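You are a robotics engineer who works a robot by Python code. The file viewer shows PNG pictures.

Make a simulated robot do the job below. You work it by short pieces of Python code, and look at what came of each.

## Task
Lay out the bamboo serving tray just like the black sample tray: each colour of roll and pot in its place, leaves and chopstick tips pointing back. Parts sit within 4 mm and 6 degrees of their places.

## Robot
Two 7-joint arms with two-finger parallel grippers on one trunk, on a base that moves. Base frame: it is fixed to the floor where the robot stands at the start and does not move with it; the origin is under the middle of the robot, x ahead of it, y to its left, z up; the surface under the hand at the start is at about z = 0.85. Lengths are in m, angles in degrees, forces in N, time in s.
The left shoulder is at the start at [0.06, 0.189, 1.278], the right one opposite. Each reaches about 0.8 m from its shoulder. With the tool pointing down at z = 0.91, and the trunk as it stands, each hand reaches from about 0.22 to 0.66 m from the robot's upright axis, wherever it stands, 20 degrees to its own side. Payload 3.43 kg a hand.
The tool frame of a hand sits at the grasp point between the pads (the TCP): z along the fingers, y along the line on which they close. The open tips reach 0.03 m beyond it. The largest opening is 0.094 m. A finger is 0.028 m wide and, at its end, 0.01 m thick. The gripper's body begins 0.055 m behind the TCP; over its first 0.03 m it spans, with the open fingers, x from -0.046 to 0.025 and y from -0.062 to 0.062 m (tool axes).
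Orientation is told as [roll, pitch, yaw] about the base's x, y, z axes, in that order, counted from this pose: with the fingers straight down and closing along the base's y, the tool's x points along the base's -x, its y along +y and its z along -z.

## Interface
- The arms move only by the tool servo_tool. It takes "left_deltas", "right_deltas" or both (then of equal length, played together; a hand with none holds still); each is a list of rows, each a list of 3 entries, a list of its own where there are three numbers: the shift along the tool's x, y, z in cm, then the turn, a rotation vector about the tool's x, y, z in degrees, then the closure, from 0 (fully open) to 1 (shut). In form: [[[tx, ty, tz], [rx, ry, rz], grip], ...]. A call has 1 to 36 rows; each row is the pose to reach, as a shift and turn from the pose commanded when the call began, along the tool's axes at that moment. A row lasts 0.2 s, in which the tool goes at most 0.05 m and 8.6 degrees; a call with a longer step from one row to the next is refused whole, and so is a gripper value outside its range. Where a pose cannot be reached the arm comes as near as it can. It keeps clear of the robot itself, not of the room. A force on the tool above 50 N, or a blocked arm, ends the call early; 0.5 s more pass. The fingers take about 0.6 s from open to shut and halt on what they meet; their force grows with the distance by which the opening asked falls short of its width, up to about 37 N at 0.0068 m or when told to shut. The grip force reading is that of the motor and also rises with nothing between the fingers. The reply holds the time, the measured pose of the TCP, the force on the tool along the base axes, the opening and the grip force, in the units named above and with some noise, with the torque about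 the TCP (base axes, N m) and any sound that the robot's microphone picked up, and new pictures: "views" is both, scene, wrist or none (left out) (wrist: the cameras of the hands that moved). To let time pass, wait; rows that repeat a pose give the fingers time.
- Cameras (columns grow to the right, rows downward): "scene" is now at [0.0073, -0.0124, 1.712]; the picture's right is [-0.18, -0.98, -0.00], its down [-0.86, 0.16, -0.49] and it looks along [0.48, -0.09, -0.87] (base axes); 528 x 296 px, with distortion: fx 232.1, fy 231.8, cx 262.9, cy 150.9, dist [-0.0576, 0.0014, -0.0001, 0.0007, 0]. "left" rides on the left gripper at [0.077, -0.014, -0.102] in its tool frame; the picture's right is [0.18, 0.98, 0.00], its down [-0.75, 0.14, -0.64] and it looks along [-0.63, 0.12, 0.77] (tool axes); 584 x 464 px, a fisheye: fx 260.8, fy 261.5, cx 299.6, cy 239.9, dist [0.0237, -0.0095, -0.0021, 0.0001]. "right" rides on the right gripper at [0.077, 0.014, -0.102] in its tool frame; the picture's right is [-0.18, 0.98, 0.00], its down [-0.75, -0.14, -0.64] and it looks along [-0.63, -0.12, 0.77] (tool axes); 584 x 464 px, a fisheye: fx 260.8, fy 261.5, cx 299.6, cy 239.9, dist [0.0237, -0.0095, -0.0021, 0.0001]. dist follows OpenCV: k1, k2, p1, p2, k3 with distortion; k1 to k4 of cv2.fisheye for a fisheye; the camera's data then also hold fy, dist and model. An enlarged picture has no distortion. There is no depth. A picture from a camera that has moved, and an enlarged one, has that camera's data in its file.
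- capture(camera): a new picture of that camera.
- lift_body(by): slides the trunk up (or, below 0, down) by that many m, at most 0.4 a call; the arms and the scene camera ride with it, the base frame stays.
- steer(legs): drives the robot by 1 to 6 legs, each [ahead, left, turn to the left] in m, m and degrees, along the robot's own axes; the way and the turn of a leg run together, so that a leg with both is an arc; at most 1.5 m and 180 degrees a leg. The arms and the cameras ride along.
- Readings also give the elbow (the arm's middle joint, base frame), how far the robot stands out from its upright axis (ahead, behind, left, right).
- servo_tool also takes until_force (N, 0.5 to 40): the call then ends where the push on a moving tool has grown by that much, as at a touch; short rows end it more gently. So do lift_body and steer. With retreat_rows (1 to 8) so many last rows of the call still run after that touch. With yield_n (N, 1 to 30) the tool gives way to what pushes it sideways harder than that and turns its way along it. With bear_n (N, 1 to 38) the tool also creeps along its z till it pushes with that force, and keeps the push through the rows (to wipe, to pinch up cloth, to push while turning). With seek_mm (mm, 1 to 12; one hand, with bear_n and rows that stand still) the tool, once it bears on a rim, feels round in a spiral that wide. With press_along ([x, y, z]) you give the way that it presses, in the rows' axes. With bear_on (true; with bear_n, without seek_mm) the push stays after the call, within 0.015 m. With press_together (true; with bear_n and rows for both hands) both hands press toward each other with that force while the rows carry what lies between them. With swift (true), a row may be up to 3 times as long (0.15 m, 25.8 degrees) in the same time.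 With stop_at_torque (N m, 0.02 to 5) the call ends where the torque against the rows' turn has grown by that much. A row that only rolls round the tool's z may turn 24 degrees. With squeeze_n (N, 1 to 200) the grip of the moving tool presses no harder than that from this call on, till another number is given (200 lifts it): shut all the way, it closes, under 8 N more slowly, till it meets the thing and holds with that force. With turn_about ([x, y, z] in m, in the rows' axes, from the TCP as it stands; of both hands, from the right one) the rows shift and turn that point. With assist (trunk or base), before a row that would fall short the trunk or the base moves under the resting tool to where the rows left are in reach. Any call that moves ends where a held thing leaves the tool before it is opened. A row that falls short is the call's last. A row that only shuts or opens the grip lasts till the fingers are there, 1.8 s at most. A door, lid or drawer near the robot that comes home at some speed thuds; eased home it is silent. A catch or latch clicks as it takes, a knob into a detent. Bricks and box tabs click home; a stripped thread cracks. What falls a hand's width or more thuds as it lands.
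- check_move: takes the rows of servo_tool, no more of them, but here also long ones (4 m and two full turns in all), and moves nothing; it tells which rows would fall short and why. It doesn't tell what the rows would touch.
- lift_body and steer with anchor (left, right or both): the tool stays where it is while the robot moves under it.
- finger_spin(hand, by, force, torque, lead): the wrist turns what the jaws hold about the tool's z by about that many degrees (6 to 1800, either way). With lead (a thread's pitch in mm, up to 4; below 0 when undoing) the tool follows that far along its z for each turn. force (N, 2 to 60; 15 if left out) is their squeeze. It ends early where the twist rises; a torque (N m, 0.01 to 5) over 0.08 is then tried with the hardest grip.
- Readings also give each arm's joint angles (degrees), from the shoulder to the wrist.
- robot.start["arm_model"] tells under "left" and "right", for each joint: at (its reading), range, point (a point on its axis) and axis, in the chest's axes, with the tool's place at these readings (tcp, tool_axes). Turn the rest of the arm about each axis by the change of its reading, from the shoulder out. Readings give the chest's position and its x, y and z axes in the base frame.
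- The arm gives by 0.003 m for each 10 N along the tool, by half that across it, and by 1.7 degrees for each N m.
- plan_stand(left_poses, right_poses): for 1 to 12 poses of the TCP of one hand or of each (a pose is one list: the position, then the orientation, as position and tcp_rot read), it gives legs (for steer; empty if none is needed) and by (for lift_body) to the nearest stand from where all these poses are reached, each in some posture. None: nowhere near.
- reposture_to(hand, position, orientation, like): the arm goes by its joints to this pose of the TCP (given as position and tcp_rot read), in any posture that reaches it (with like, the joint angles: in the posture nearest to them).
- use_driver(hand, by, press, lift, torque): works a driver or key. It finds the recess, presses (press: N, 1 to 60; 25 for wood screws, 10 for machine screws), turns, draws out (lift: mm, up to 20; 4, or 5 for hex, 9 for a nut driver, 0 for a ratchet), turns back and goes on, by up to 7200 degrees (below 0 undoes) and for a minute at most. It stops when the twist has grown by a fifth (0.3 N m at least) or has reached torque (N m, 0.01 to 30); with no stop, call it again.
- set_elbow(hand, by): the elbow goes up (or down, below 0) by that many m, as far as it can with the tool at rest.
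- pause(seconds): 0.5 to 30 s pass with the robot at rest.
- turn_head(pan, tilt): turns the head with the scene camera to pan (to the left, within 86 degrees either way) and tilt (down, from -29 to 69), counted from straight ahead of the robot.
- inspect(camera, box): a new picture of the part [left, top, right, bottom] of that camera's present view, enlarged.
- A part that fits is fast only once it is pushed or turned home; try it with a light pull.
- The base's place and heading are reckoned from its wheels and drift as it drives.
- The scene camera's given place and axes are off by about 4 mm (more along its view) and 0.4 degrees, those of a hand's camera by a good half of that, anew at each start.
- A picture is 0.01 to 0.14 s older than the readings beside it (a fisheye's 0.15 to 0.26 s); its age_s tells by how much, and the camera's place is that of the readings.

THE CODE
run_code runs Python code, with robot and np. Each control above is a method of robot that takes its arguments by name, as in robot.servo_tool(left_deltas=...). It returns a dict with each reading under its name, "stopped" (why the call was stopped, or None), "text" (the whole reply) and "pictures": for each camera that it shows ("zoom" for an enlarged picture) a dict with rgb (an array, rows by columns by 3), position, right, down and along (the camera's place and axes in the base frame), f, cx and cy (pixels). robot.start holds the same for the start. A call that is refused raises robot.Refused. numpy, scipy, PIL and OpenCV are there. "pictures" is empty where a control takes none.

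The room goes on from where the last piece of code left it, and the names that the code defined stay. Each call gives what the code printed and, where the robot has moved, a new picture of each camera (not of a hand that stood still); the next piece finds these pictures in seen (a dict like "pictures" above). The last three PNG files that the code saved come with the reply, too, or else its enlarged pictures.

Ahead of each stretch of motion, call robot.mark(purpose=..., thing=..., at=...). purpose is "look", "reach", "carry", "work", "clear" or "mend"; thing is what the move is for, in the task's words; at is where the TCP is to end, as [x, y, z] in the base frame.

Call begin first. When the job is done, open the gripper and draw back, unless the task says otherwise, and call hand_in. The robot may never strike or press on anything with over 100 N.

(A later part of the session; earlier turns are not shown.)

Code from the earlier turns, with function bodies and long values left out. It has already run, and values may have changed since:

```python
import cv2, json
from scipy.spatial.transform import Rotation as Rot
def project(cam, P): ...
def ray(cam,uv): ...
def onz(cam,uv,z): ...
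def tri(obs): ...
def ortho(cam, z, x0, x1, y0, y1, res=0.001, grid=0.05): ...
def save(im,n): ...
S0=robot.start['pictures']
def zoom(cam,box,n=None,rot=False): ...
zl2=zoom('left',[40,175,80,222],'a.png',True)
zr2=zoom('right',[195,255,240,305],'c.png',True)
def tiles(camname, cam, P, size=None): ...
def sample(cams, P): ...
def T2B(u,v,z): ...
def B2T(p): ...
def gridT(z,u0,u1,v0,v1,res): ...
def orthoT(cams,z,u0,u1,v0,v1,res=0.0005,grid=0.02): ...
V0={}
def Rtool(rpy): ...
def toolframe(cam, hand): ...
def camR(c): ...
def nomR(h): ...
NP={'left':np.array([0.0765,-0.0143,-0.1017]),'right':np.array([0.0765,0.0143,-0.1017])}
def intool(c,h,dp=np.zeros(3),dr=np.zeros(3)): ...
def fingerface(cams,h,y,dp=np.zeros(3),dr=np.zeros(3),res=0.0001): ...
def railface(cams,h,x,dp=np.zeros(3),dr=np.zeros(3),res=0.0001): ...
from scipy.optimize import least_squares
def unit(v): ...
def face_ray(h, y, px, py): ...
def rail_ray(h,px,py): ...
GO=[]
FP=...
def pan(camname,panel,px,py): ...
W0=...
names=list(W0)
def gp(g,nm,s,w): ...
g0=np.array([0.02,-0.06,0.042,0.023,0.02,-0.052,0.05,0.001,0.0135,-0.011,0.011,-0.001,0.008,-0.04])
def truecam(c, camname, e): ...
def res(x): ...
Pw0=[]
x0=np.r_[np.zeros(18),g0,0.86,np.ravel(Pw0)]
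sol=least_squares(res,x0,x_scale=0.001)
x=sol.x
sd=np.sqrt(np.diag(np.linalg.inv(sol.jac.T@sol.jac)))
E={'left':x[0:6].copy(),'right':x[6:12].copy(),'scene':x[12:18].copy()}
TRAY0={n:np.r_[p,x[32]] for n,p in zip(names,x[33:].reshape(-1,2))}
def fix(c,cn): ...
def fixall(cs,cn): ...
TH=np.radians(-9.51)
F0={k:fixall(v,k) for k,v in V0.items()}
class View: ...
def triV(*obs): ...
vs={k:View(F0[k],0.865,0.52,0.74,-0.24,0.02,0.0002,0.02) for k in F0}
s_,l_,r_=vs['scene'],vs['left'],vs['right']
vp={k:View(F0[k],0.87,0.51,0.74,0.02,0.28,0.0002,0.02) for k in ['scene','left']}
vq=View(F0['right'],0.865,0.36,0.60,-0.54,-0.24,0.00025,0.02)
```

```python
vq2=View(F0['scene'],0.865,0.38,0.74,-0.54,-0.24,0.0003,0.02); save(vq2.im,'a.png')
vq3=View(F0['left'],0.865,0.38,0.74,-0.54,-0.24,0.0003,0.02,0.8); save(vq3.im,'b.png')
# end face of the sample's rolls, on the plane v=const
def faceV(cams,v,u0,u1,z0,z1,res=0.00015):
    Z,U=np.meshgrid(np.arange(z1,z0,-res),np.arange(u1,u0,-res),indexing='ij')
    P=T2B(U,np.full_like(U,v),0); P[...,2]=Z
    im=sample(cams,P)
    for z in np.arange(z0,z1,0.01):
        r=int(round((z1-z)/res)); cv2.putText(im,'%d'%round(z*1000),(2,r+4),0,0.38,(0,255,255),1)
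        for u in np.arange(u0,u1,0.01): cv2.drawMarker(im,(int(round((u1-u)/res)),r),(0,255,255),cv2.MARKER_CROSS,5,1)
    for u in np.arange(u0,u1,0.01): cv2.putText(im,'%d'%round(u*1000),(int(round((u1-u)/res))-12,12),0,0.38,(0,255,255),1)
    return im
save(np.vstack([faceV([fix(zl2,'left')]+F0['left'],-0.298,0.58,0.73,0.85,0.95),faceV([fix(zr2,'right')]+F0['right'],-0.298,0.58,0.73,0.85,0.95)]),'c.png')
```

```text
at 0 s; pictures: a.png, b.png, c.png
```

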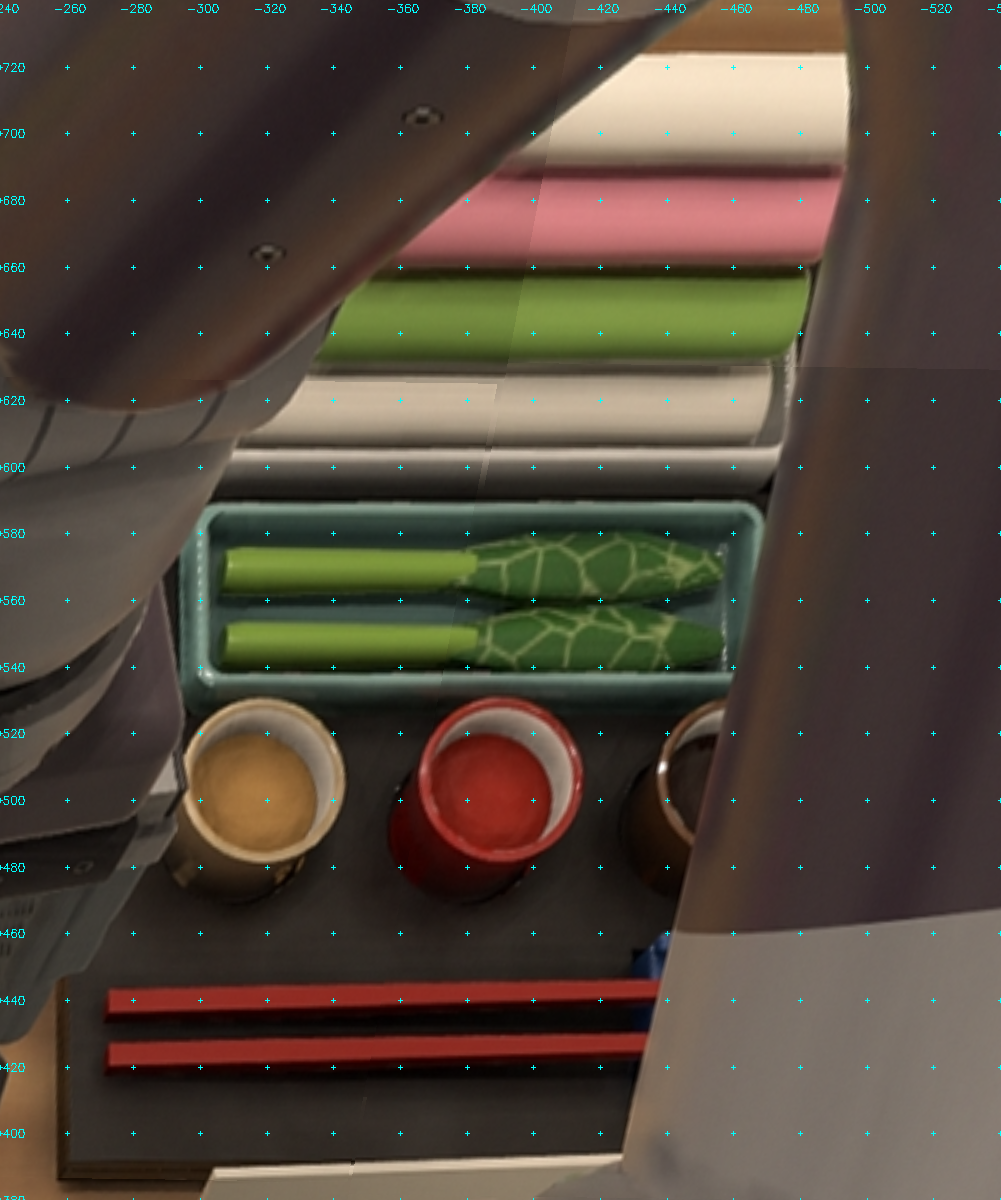

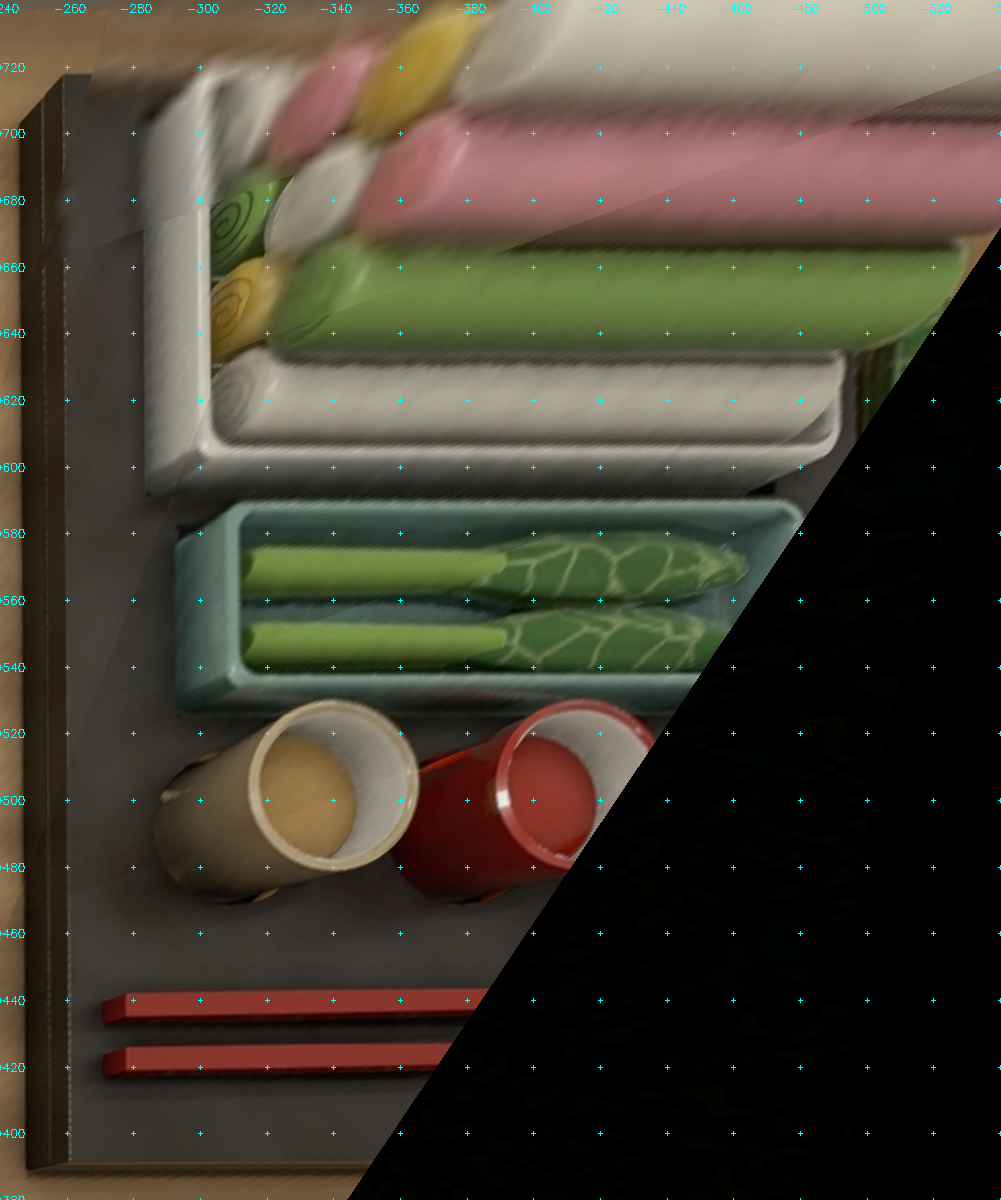

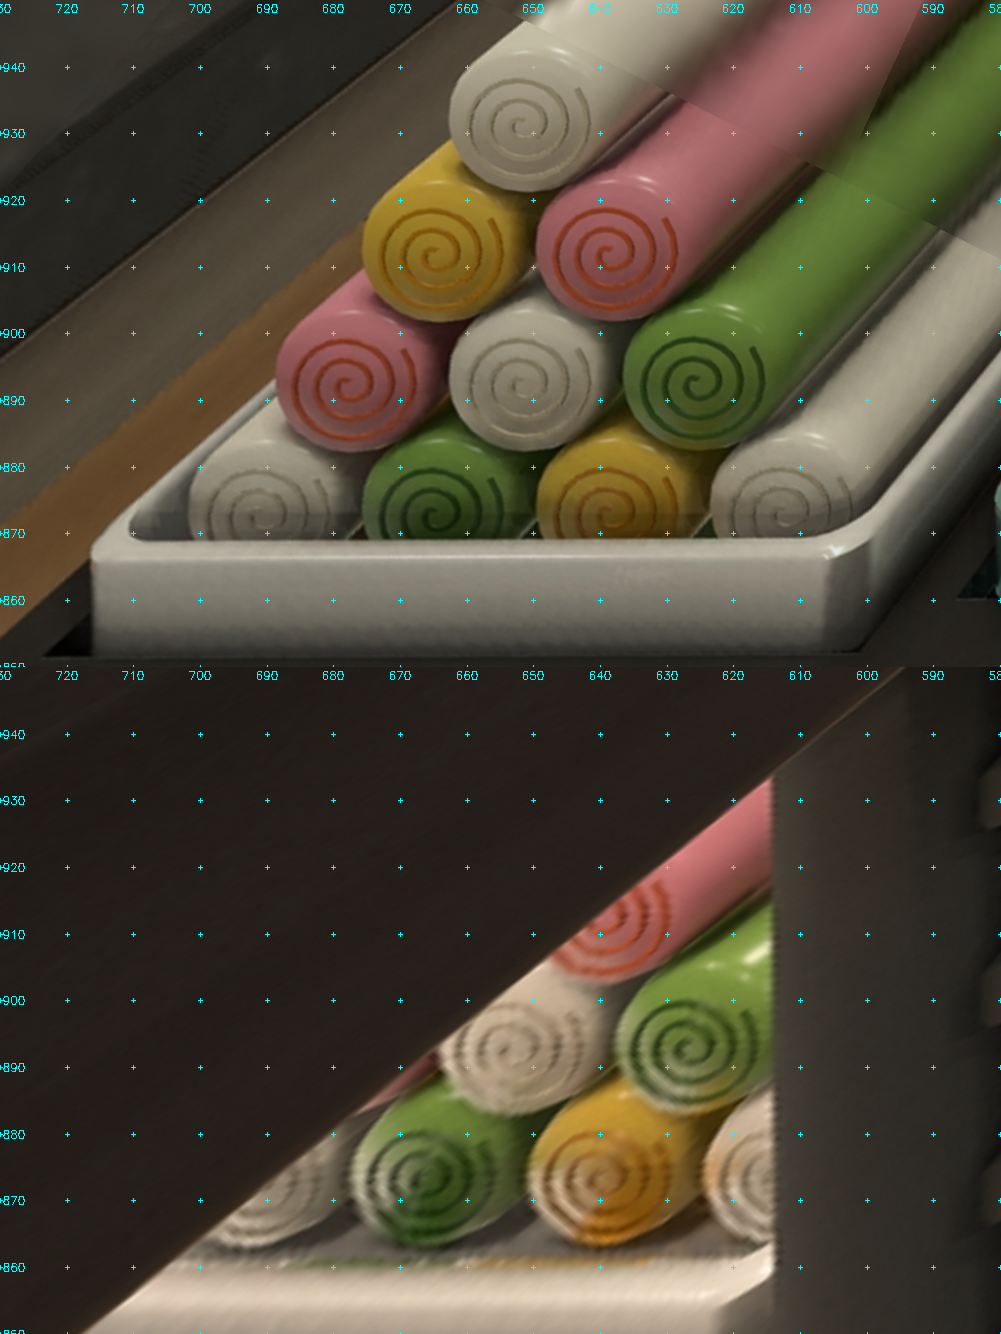

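```python
za=zoom('scene',[290,0,430,79],'a.png')
zb=zoom('scene',[310,190,498,296],'b.png')
zc=zoom('right',[30,20,230,220],'c.png',True)
```

```text
at 0 s; pictures: a.png, b.png, c.png
```

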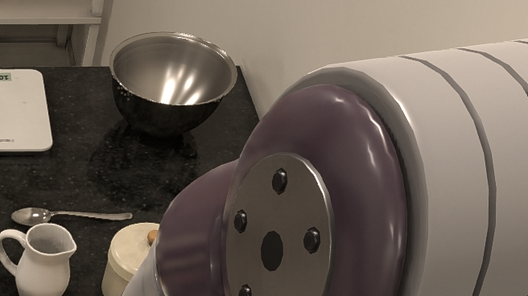

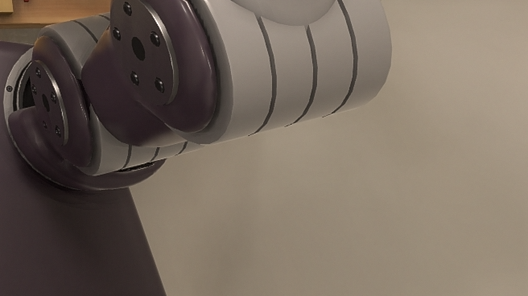

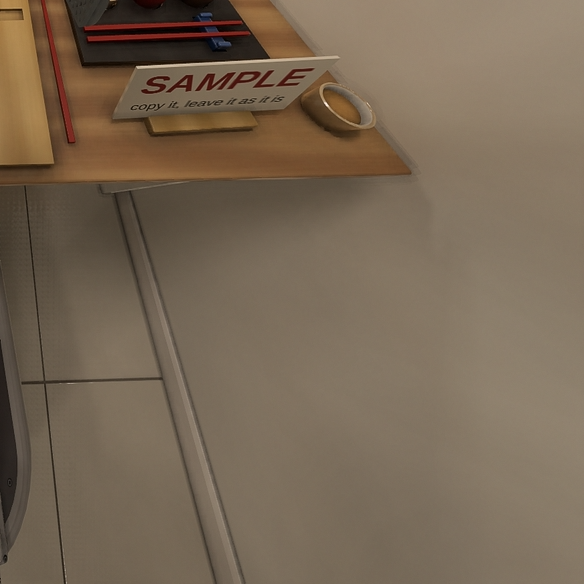

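```python
c=fix(zc,'right')
def unrot(p): return (583-p[0],583-p[1])
for nm,p,z in [('skirt foot',(162,379),0),('skirt foot',(216,580),0),('skirt top',(185,379),0.08),('skirt top',(185,379),0.1),('table corner',(412,173),0.851),('table edge',(272,2),0.851),('base side',(30,480),0.25)]:
    print(nm,B2T(onz(c,unrot(p),z)))
c=fix(za,'scene')
for z in (0.85,0.9,0.92): print('counter corner',B2T(onz(c,(240,66),z)),B2T(onz(c,(260,122),z)))
vr=View(F0['right'],0.865,0.24,0.70,-0.62,-0.24,0.0004,0.02); save(vr.im,'a.png')
vr2=View(F0['scene'],0.865,0.24,0.42,-0.50,-0.18,0.0003,0.02); save(vr2.im,'b.png')
vl=View(F0['left'],0.865,0.27,0.72,0.12,0.50,0.00035,0.02); save(vl.im,'c.png')
```

```text
skirt foot [-0.0873 -0.5905  0.    ]
skirt foot [-0.3274 -0.5938  0.    ]
skirt top [-0.0661 -0.6143  0.08  ]
skirt top [-0.0605 -0.6055  0.1   ]
table corner [ 0.2711 -0.5774  0.851 ]
table edge [ 0.4872 -0.5797  0.851 ]
base side [-0.1193 -0.2122  0.25  ]
counter corner [ 1.4978 -0.6325  0.85  ] [ 1.3263 -0.6317  0.85  ]
counter corner [ 1.4111 -0.5961  0.9   ] [ 1.2496 -0.5954  0.9   ]
counter corner [ 1.3764 -0.5815  0.92  ] [ 1.2189 -0.5808  0.92  ]
at 0 s; pictures: a.png, b.png, c.png
```

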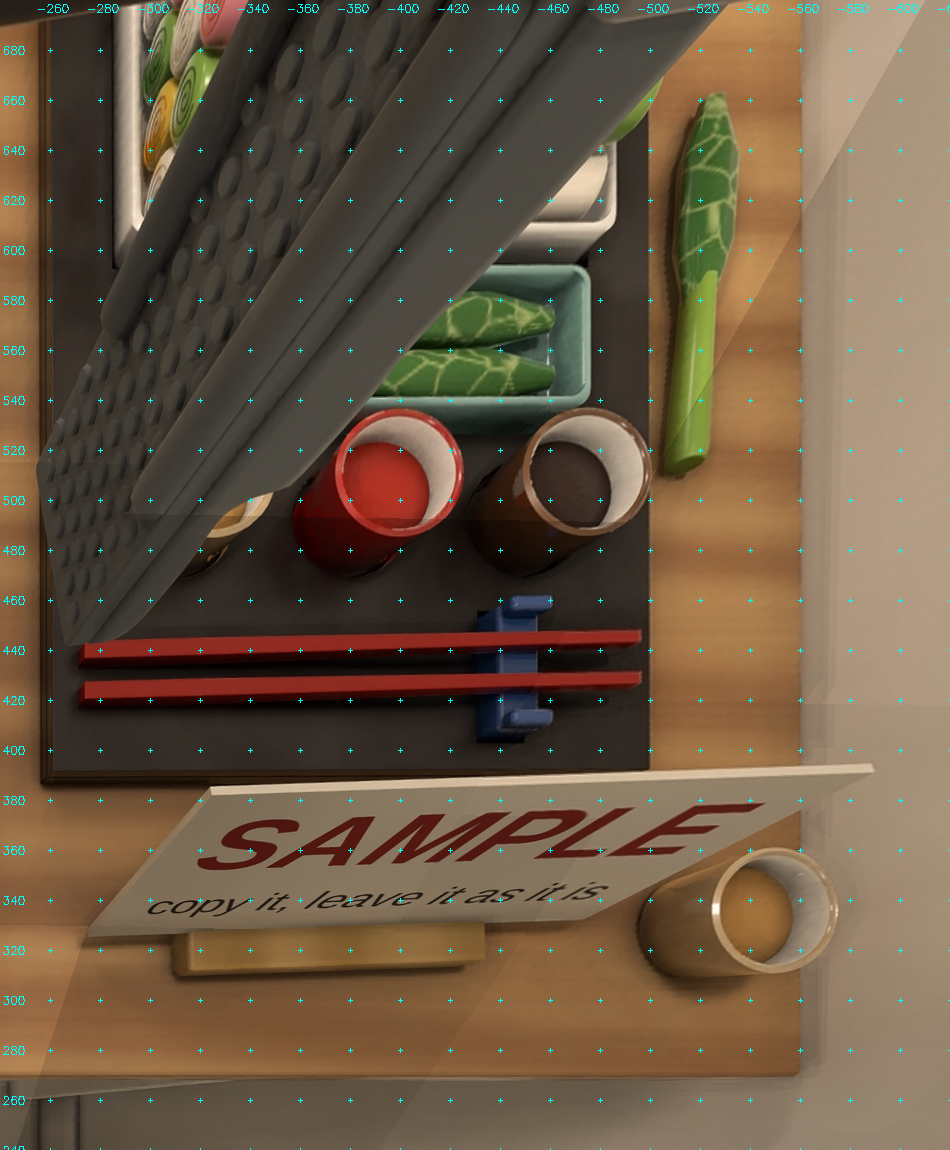

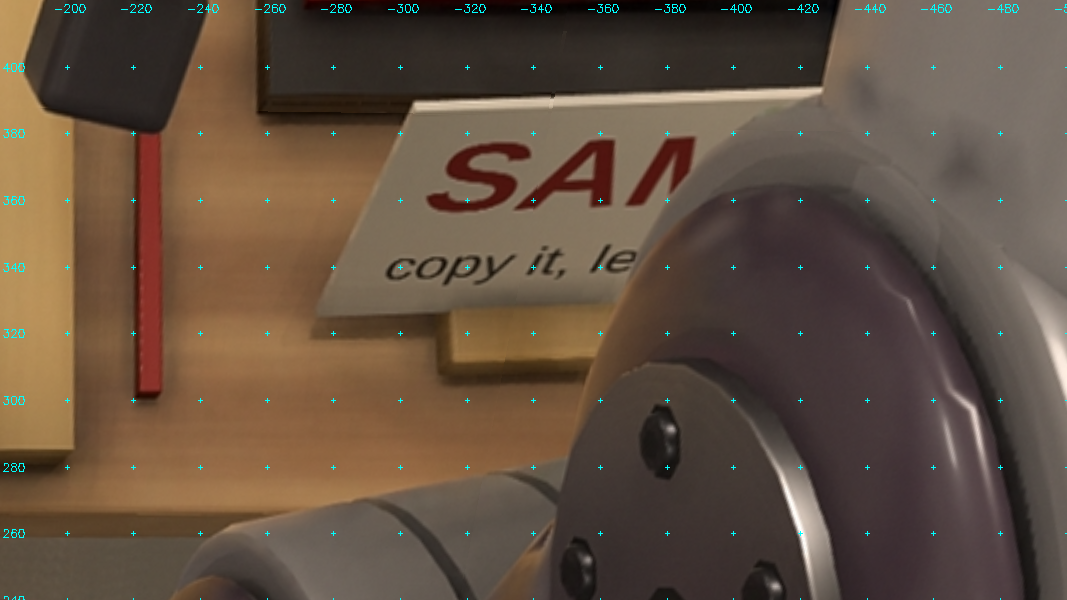

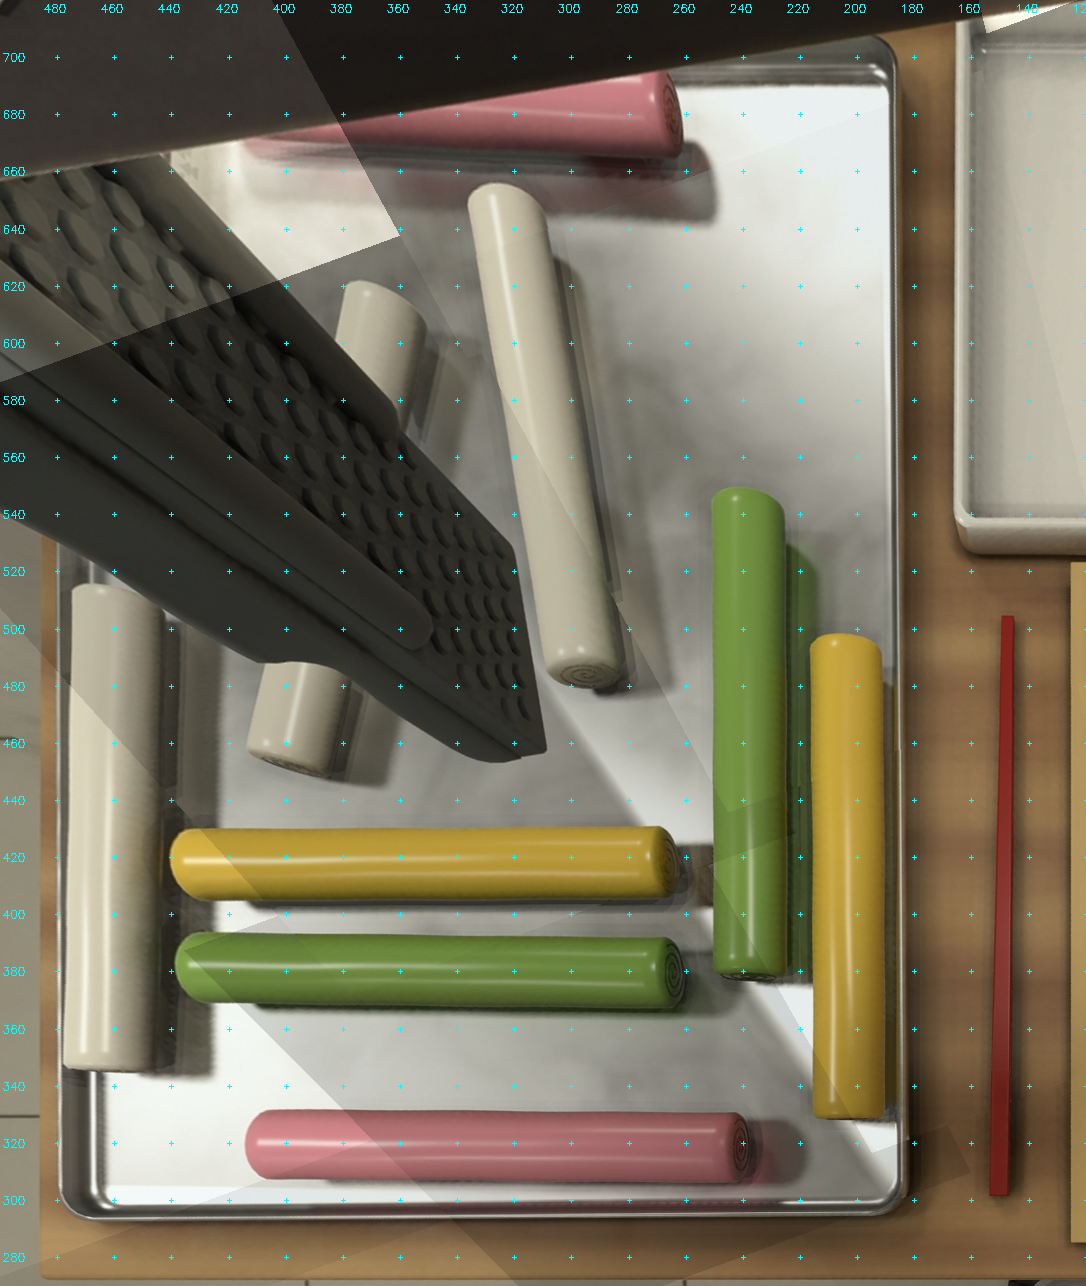

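```python
print('sign top left',triV((vr2,415,101),(vr,211,788)),'sign top right',vr.at(872,765,0.94))
print('tan pot',vr.at(774,910,0.881))
print('leaf2 stem end',vr.at(683,465,0.8565),'stem top',vr.at(709,272,0.862),'tip',vr.at(716,94,0.859))
print('sample stick thick top far',triV((vq,134,640),(vq2,108,1000),(vq3,127,1004)),'near',triV((vq,134,703),(vq2,108,1053),(vq3,127,1058)))
print('sample stick tips',vq.at(1025,616,0.882),vq.at(1025,684,0.882))
print('sample stems',triV((vq2,226,571),(vq3,253,571)),triV((vq2,226,645),(vq3,253,645)))
print('sample stem tops',triV((vq2,477,563),(vq3,506,563)),triV((vq2,477,637),(vq3,506,637)))
print('sample leaf tips',triV((vq2,723,568),(vq3,746,566),(vq,887,105)),triV((vq2,724,642),(vq,887,198)))
print('sample rest horn',vq.at(850,566,0.879),vq.at(850,746,0.879))
AM=robot.start['arm_model']
def fk(h,q):
    m=AM[h]; T=np.eye(4); pts=[]
    for i in range(7):
        p=np.array(m['point'][i]); a=unit(m['axis'][i]); pts.append(T[:3,:3]@p+T[:3,3])
        R=Rot.from_rotvec(a*np.radians(q[i]-m['at'][i])).as_matrix(); A=np.eye(4); A[:3,:3]=R; A[:3,3]=p-R@p; T=T@A
    return T[:3,:3]@np.array(m['tcp'])+T[:3,3], T[:3,:3]@np.array(m['tool_axes']).T, pts
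def ik(h,p,R,q0=None):
    m=AM[h]; rg=np.array(m['range']); q0=np.array(m['at'] if q0 is None else q0)
    def f(q):
        a,b,_=fk(h,q); return np.r_[(a-p)*1000,Rot.from_matrix(b@R.T).as_rotvec()*300,(q-q0)*0.002]
    s=least_squares(f,np.clip(q0,rg[:,0]+3.1,rg[:,1]-3.1),bounds=(rg[:,0]+3,rg[:,1]-3)); return s.x,np.linalg.norm(s.fun[:6])
KP=[('left',0.68,0.345,0.892,90),('left',0.63,0.455,0.892,0),('left',0.32,0.32,0.892,90),('left',0.404,0.02,0.90,0),('left',0.404,0.06,1.0,0),('right',0.666,-0.155,0.895,0),('right',0.64,-0.014,0.89,0),('right',0.575,-0.52,0.884,0),('right',0.335,-0.102,0.9,0),('right',0.332,-0.53,0.9,0),('right',0.40,-0.03,0.9,0)]
for d in (0.07,0.09,0.11):
    for dz in (0,-0.05,-0.1):
        print(d,dz,[round(ik(h,np.array([u-d,v,z-1.278-dz]),Rtool([0,0,yw]))[1],1) for h,u,v,z,yw in KP])
```

```text
sign top left (array([ 351.4, -274.7,  949.4]), [np.float64(0.31), np.float64(0.31)]) sign top right [ 0.362  -0.4865  0.94  ]
tan pot [ 0.3319 -0.5296  0.881 ]
leaf2 stem end [ 0.5206 -0.5229  0.8565] stem top [ 0.5942 -0.5271  0.862 ] tip [ 0.6697 -0.5335  0.859 ]
sample stick thick top far (array([ 436.3, -270.3,  872.1]), [np.float64(0.23), np.float64(0.17), np.float64(0.09)]) near (array([ 420.5, -270.2,  872.3]), [np.float64(0.1), np.float64(0.08), np.float64(0.07)])
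sample stick tips [ 0.4362 -0.4777  0.882 ] [ 0.42   -0.4777  0.882 ]
sample stems (array([ 562. , -304.3,  874.7]), [np.float64(0.19), np.float64(0.19)]) (array([ 540.3, -304.4,  874.6]), [np.float64(0.05), np.float64(0.05)])
sample stem tops (array([ 564.8, -379. ,  874.2]), [np.float64(0.19), np.float64(0.19)]) (array([ 543.1, -379.1,  874. ]), [np.float64(0.06), np.float64(0.06)])
sample leaf tips (array([ 565.5, -453.3,  872.2]), [np.float64(0.58), np.float64(0.62), np.float64(1.11)]) (array([ 541.2, -451.7,  875.2]), [np.float64(0.27), np.float64(0.27)])
sample rest horn [ 0.4499 -0.439   0.879 ] [ 0.4067 -0.439   0.879 ]
0.07 0 [np.float64(14.0), np.float64(10.1), np.float64(0.0), np.float64(0.0), np.float64(0.0), np.float64(0.0), np.float64(0.0), np.float64(3.1), np.float64(0.0), np.float64(0.0), np.float64(0.0)]
0.07 -0.05 [np.float64(11.5), np.float64(7.8), np.float64(0.0), np.float64(0.0), np.float64(0.0), np.float64(0.0), np.float64(0.0), np.float64(0.3), np.float64(0.0), np.float64(0.0), np.float64(0.0)]
0.07 -0.1 [np.float64(13.9), np.float64(10.5), np.float64(0.0), np.float64(0.0), np.float64(0.0), np.float64(0.0), np.float64(0.0), np.float64(2.7), np.float64(0.0), np.float64(0.0), np.float64(0.0)]
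0.09 0 [np.float64(0.6), np.float64(0.0), np.float64(0.0), np.float64(0.0), np.float64(0.0), np.float64(0.0), np.float64(0.0), np.float64(0.0), np.float64(0.0), np.float64(0.0), np.float64(0.0)]
0.09 -0.05 [np.float64(0.0), np.float64(0.0), np.float64(0.0), np.float64(0.0), np.float64(0.0), np.float64(0.0), np.float64(0.0), np.float64(0.0), np.float64(0.0), np.float64(0.0), np.float64(0.0)]
0.09 -0.1 [np.float64(2.1), np.float64(0.0), np.float64(0.0), np.float64(0.0), np.float64(0.0), np.float64(0.0), np.float64(0.0), np.float64(0.0), np.float64(0.0), np.float64(0.0), np.float64(0.0)]
0.11 0 [np.float64(0.0), np.float64(0.0), np.float64(0.0), np.float64(0.0), np.float64(0.0), np.float64(0.0), np.float64(0.0), np.float64(0.0), np.float64(0.0), np.float64(0.0), np.float64(0.0)]
0.11 -0.05 [np.float64(0.0), np.float64(0.0), np.float64(0.0), np.float64(0.0), np.float64(0.0), np.float64(0.0), np.float64(0.0), np.float64(0.0), np.float64(0.0), np.float64(0.0), np.float64(0.0)]
0.11 -0.1 [np.float64(0.0), np.float64(0.0), np.float64(0.0), np.float64(0.0), np.float64(0.0), np.float64(0.0), np.float64(0.0), np.float64(0.0), np.float64(0.0), np.float64(0.0), np.float64(0.0)]
at 0 s; pictures: none, as the robot has not moved
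```

```python
LOG=[]
robot.mark(purpose='reach',thing='teal leaf dish and the other parts on the table',at=[0.37,-0.235,1.11])
r=robot.steer(legs=[[0.10,0.0,-9.7]]); print(r['text']); LOG.append(r); LAST=r
```

```text
t: 1.8
left_position: [0.5138, -0.0039, 1.1195]
left_tcp_rot: [0.0, 0.2, -9.9]
left_ft_force: [-0.8, -1.1, -0.2]
left_wrist_torque: [0.0, -0.04, -0.03]
left_gripper_width: 0.0939
left_finger_force: 0.1
left_joint angles: [-18.0, 20.6, 18.0, 107.1, 0.0, 34.3, 18.0]
left_elbow: [0.3535, 0.0821, 1.5282]
right_position: [0.3638, -0.2399, 1.1086]
right_tcp_rot: [0.1, 0.0, -9.9]
right_ft_force: [0.3, -0.4, 0.2]
right_wrist_torque: [-0.01, -0.03, -0.03]
right_gripper_width: 0.0943
right_finger_force: 0.1
right_joint angles: [-2.0, -1.3, 32.5, 127.6, 0.0, 21.3, 2.0]
right_elbow: [0.2338, -0.2231, 1.5544]
trunk travel left (down, up): [-0.85, 0.14]
robot x, y, heading: [0.1018, -0.0134, -9.8]
stands out: [0.458, 0.259, 0.271, 0.257]
chest position: [0.1028, -0.0109, 1.2792]
chest axes: [[0.9851, -0.1719, -0.0008], [0.1719, 0.9851, 0.0004], [0.0008, -0.0005, 1.0]]
head pan, tilt: [-10.3, 60.8]
at 2 s; pictures: scene, right, left
```

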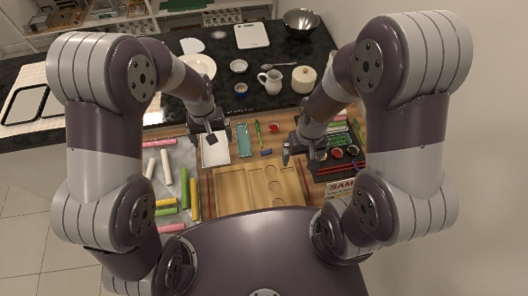

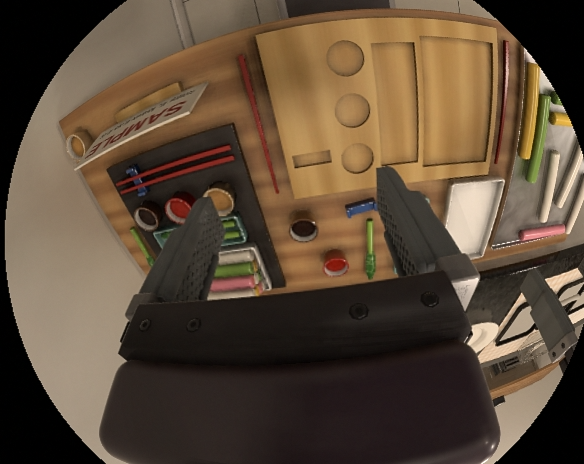

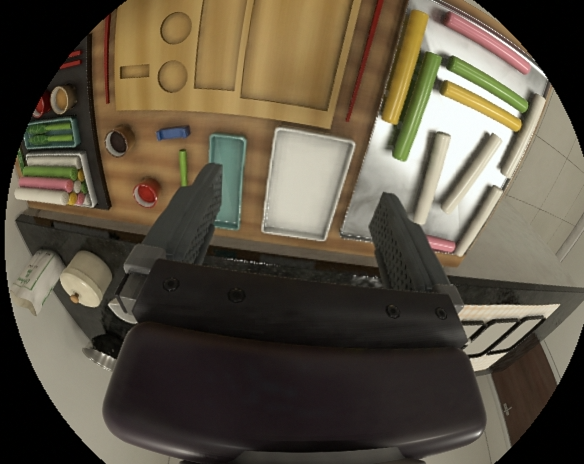

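```python
S1={k:seen[k] for k in seen}
def mount(r,cam,h):
    Rt=Rtool(r[h+'_tcp_rot']); pt=np.array(r[h+'_position'])
    return (Rt.T@(cam['position']-pt))*1000, np.degrees(Rot.from_matrix(Rt.T@camR(cam)@nomR(h).T).as_rotvec())
for h in ['left','right']: print(h,mount(robot.start,S0[h],h),mount(LAST,S1[h],h))
print(S1['scene']['position'],LAST['pictures']['scene']['position'])
G=gridT(0.865,0.28,0.73,-0.58,0.49,0.01)
V1={c:[S1[c]]+tiles(c,S1[c],G) for c in ['scene','left','right']}
F1={k:fixall(v,k) for k,v in V1.items()}
v1={k:View(F1[k],0.865,0.27,0.54,-0.24,0.17,0.0003,0.02) for k in F1}
for n,k in zip('abc',v1): save(v1[k].im,n+'.png')
```

```text
left (array([  76. ,  -15.9, -100.9]), array([-0.0517,  0.0044,  0.0333])) (array([  76.0844,  -14.5364, -101.835 ]), array([-0.0847, -0.1466, -0.0205]))
right (array([  76.85  ,   15.7338, -101.566 ]), array([ 0.0738, -0.1567,  0.1331])) (array([  76.1234,   15.823 , -101.8725]), array([ 0.1324,  0.0786, -0.0254]))
[ 0.1053 -0.0228  1.712 ] [ 0.1053 -0.0228  1.712 ]
at 2 s; pictures: a.png, b.png, c.png
```

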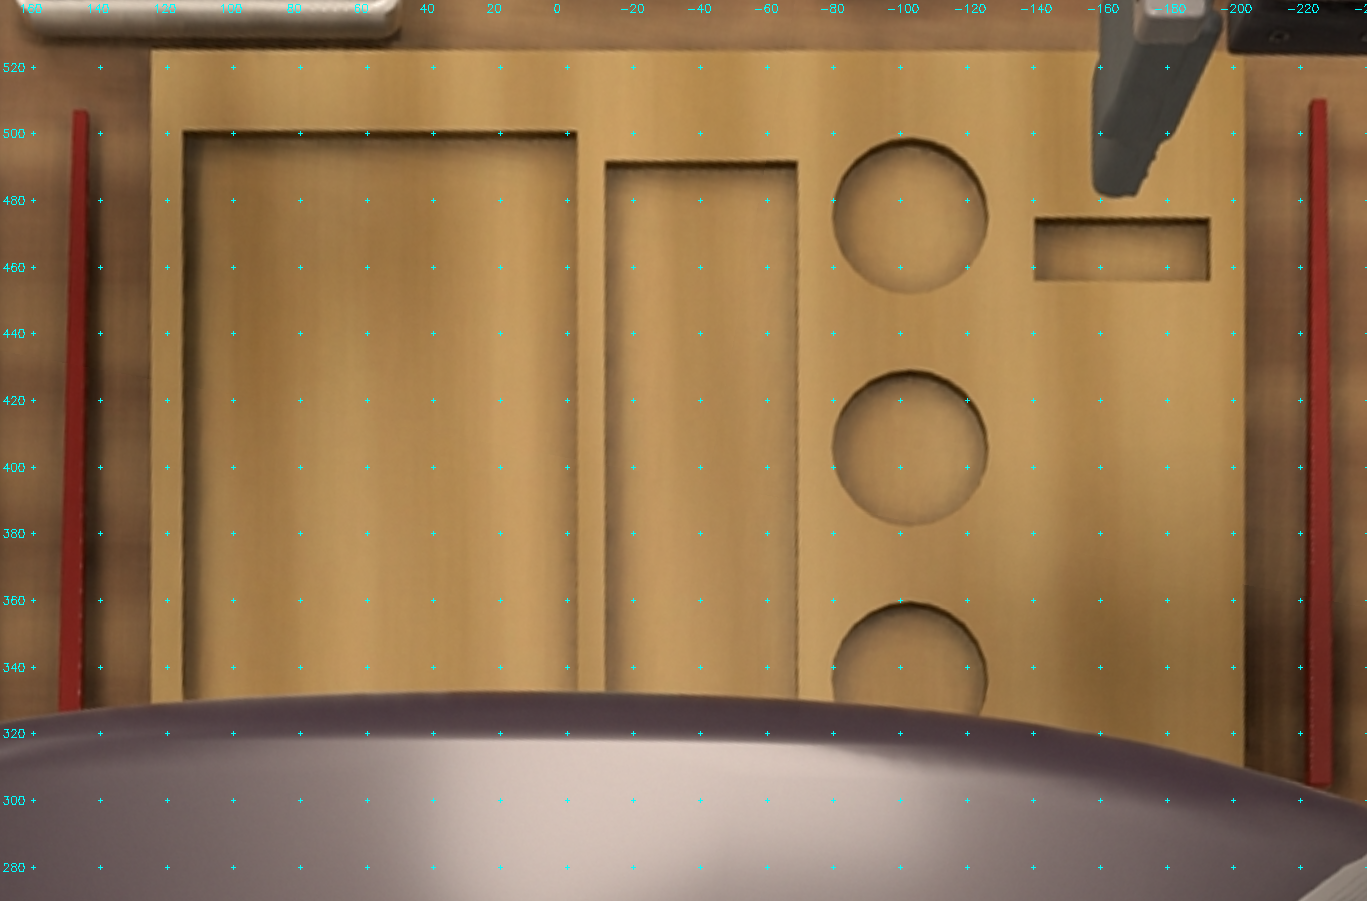

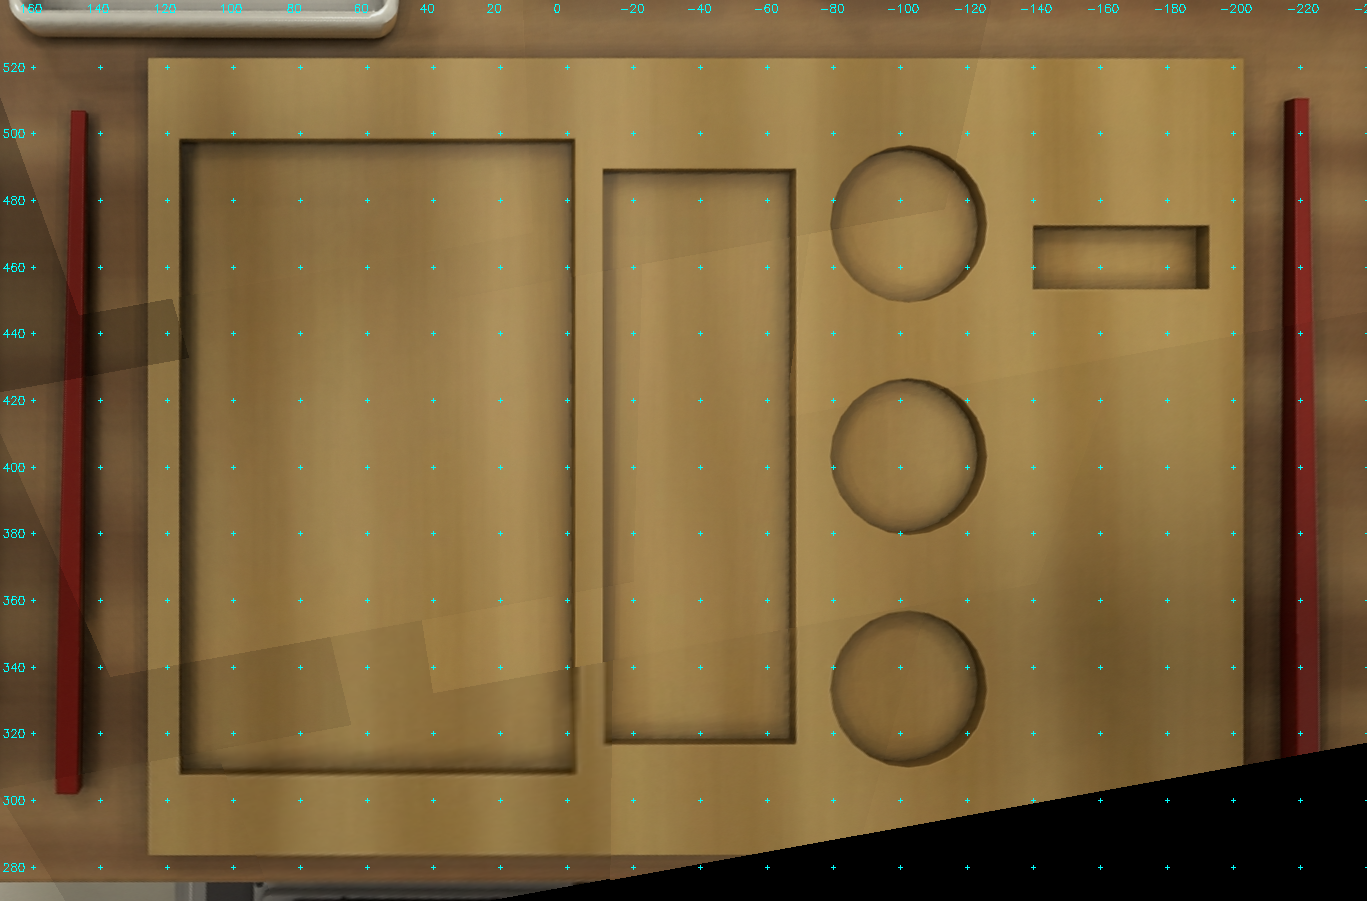

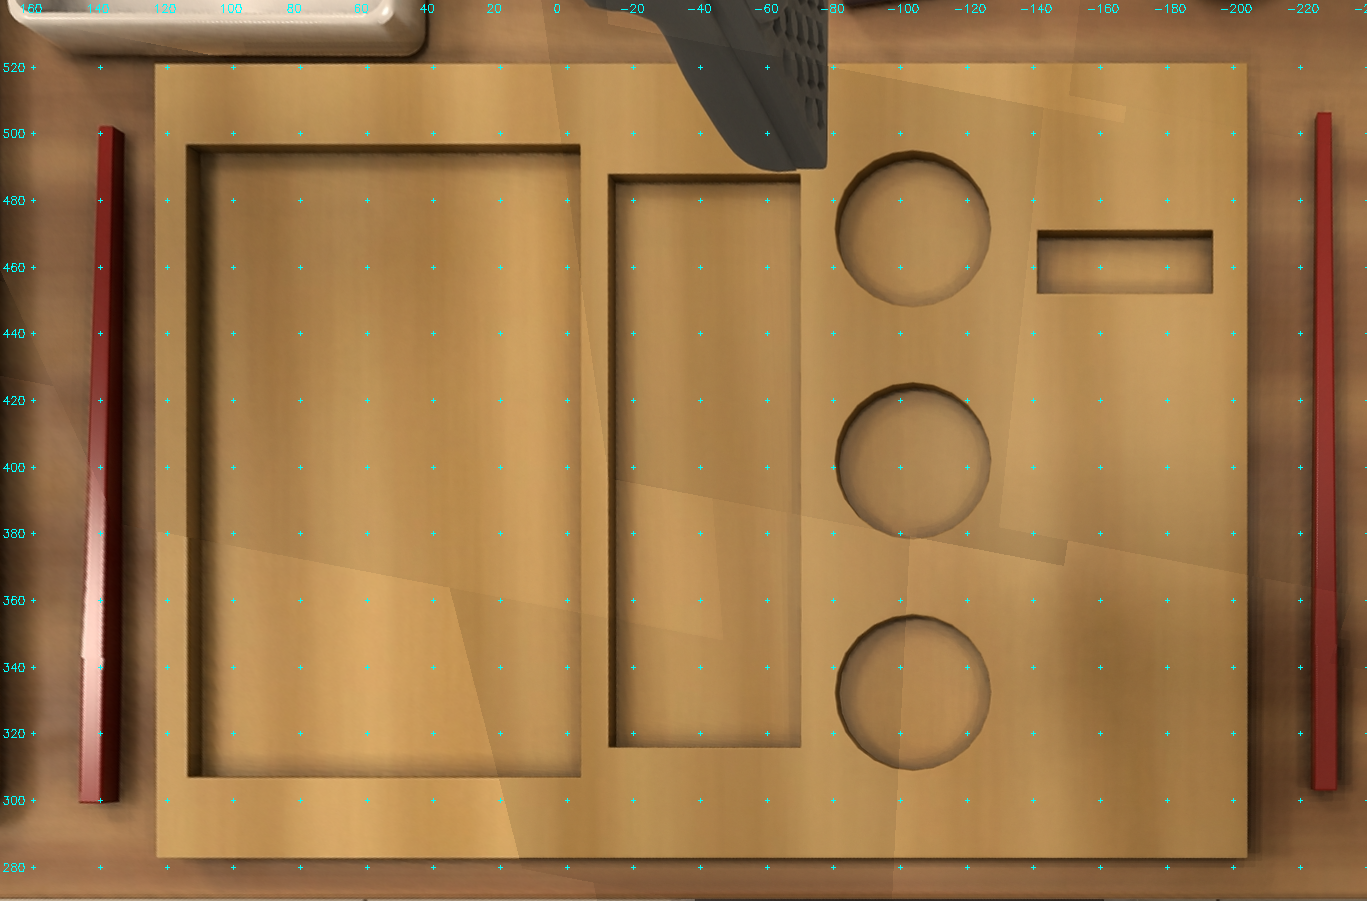

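```python
from scipy.ndimage import gaussian_filter1d
ZT=0.865
# tray model in table frame (m): rectangles (u0,u1,v0,v1), circles (u,v,r)
TM=dict(tray=[0.2852,0.5231,-0.2022,0.1252],big=[0.3094,0.4990,-0.0022,0.1158],nar=[0.3184,0.4900,-0.0682,-0.0108],rest=[0.4544,0.4734,-0.1919,-0.1392],
        c1=[0.3347,-0.1021,0.0231],c2=[0.4042,-0.1021,0.0231],c3=[0.4738,-0.1021,0.0231])
def edge_samples(TM,only=None,step=0.005):
    out=[]
    for k,m in TM.items():
        if only and k not in only: continue
        if len(m)==4:
            s=-1 if k=='tray' else 1
            for side in range(4):
                a,b=(m[2],m[3]) if side<2 else (m[0],m[1])
                for t in np.linspace(a+0.004,b-0.004,max(3,int((b-a)/step))):
                    p=[m[side],t] if side<2 else [t,m[side]]
                    n=np.array([[1,0],[-1,0],[0,1],[0,-1]][side])*s
                    out.append((k,side,np.array(p),n))
        else:
            for a in np.linspace(0,2*np.pi,28,endpoint=False):
                d=np.array([np.cos(a),np.sin(a)]); out.append((k,0,np.array(m[:2])+d*m[2],-d))
    return out
def find_edges(cams,ES,z,half,thr=0.05):
    ss=np.arange(-half,half,0.0001); tt=np.linspace(-0.001,0.001,7)
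    p=np.array([e[2] for e in ES]); n=np.array([e[3] for e in ES],float); t=np.stack([-n[:,1],n[:,0]],1)
    Q=p[:,None,None]+ss[None,:,None,None]*n[:,None,None]+tt[None,None,:,None]*t[:,None,None]
    P=T2B(Q[...,0],Q[...,1],z); best=np.zeros(len(ES)); prof=np.zeros((len(ES),len(ss),3))
    for c in cams:
        if c.get('model'): continue
        H,W=c['rgb'].shape[:2]; uv=project(c,P).astype(np.float32); zz=(P-c['position'])@c['along']
        ok=((uv[...,0]>1)&(uv[...,0]<W-2)&(uv[...,1]>1)&(uv[...,1]<H-2)&(zz>0)).all((1,2))&(c['f']>best)
        if ok.any():
            u=uv[ok].reshape(ok.sum(),-1,2)
            prof[ok]=cv2.remap(c['rgb'].astype(np.float32),u[...,0],u[...,1],cv2.INTER_LINEAR).reshape(ok.sum(),len(ss),len(tt),3).mean(2); best[ok]=c['f']
    res=[]
    for i,e in enumerate(ES):
        if best[i]==0: continue
        c0=prof[i,:6].mean(0)
        if not(c0[0]>70 and 0.70<c0[1]/c0[0]<0.9 and 0.3<c0[2]/c0[0]<0.6): continue   # must start on bamboo
        g=np.linalg.norm(gaussian_filter1d(np.log(prof[i]+8),2.0,axis=0,order=1,mode='nearest'),axis=1)*10/1.7
        m=g.max()
        if m<thr*2: continue
        for j in range(2,len(ss)-2):
            if g[j]>=g[j-1] and g[j]>g[j+1] and g[j]>max(0.45*m,thr*2):
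                d=0.5*(g[j-1]-g[j+1])/(g[j-1]-2*g[j]+g[j+1]); s=ss[j]+d*0.0001
                q=e[2]+s*e[3]; res.append((e[0],e[1],unit(camR(cams[0]).T@(T2B(q[0],q[1],z)-cams[0]['position'])))); break
    return res
def RT(): return Rot.from_euler('z',TH).as_matrix()
def edge_res(TM,ed,p,R,z=None):
    # p,R: camera pose in base frame
    D=np.array([e[2] for e in ed])@R.T; Q=B2T(p+D*(((ZT if z is None else z)-p[2])/D[:,2])[:,None])
    out=np.zeros(len(ed))
    for i,(k,side,_) in enumerate(ed):
        m=TM[k]
        out[i]=(Q[i,0 if side<2 else 1]-m[side]) if len(m)==4 else np.hypot(Q[i,0]-m[0],Q[i,1]-m[1])-m[2]
    return out
def orth(R): u,_,vt=np.linalg.svd(R); return u@vt
def setpose(cams,p,R):
    out=[]
    for c in cams:
        d=dict(c); d['position']=p; d['right'],d['down'],d['along']=R.T; out.append(d)
    return out
def localize(cams,only=None,sp=0.0015,sr=0.002,halves=(0.0045,0.002,0.0012),verbose=True):
    p0=cams[0]['position']; R0_=orth(camR(cams[0])); xx=np.zeros(6); cur=cams
    for half in halves:
        ed=find_edges(cur,edge_samples(TM,only),ZT,half)
        def f(xx): return np.r_[edge_res(TM,ed,p0+xx[:3],Rot.from_rotvec(xx[3:]).as_matrix()@R0_)/0.0003,xx[:3]/sp,xx[3:]/sr]
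        s=least_squares(f,xx,x_scale=0.001,loss='soft_l1' if half>0.003 else 'cauchy',f_scale=1.0); xx=s.x
        cur=setpose(cams,p0+xx[:3],Rot.from_rotvec(xx[3:]).as_matrix()@R0_)
    e=s.fun[:-6]*0.3
    if verbose: print('loc n',len(ed),'med|e| mm %.2f'%np.median(abs(e)),'dpT',np.round(B2T(xx[:3])*1000,1),'drT',np.round(np.degrees(B2T(xx[3:])),2))
    return cur,[a for a,b in zip(ed,e) if abs(b)<0.8]
LOC={}
for nm,F in [('0',F0),('1',F1)]:
    for k in F:
        print(nm,k,end=' '); LOC[nm+k]=localize(F[k])
```

```text
0 scene loc n 467 med|e| mm 0.17 dpT [ 2.4  1.5 -0.4] drT [-0.09  0.12 -0.07]
0 left loc n 534 med|e| mm 0.07 dpT [-0.7  0.5 -0.7] drT [-0.11 -0.1  -0.01]
0 right loc n 475 med|e| mm 0.11 dpT [ 0.7 -0.3  0.2] drT [ 0.04  0.12 -0.02]
1 scene loc n 406 med|e| mm 0.15 dpT [ 1.4  4.7 -1.3] drT [-0.26  0.15 -0.01]
1 left loc n 508 med|e| mm 0.06 dpT [ 0.8  0.4 -1.9] drT [-0.11 -0.01  0.01]
1 right loc n 535 med|e| mm 0.11 dpT [3.8 1.8 0. ] drT [ 0.02  0.22 -0.01]
at 2 s; pictures: none, as the robot has not moved
```

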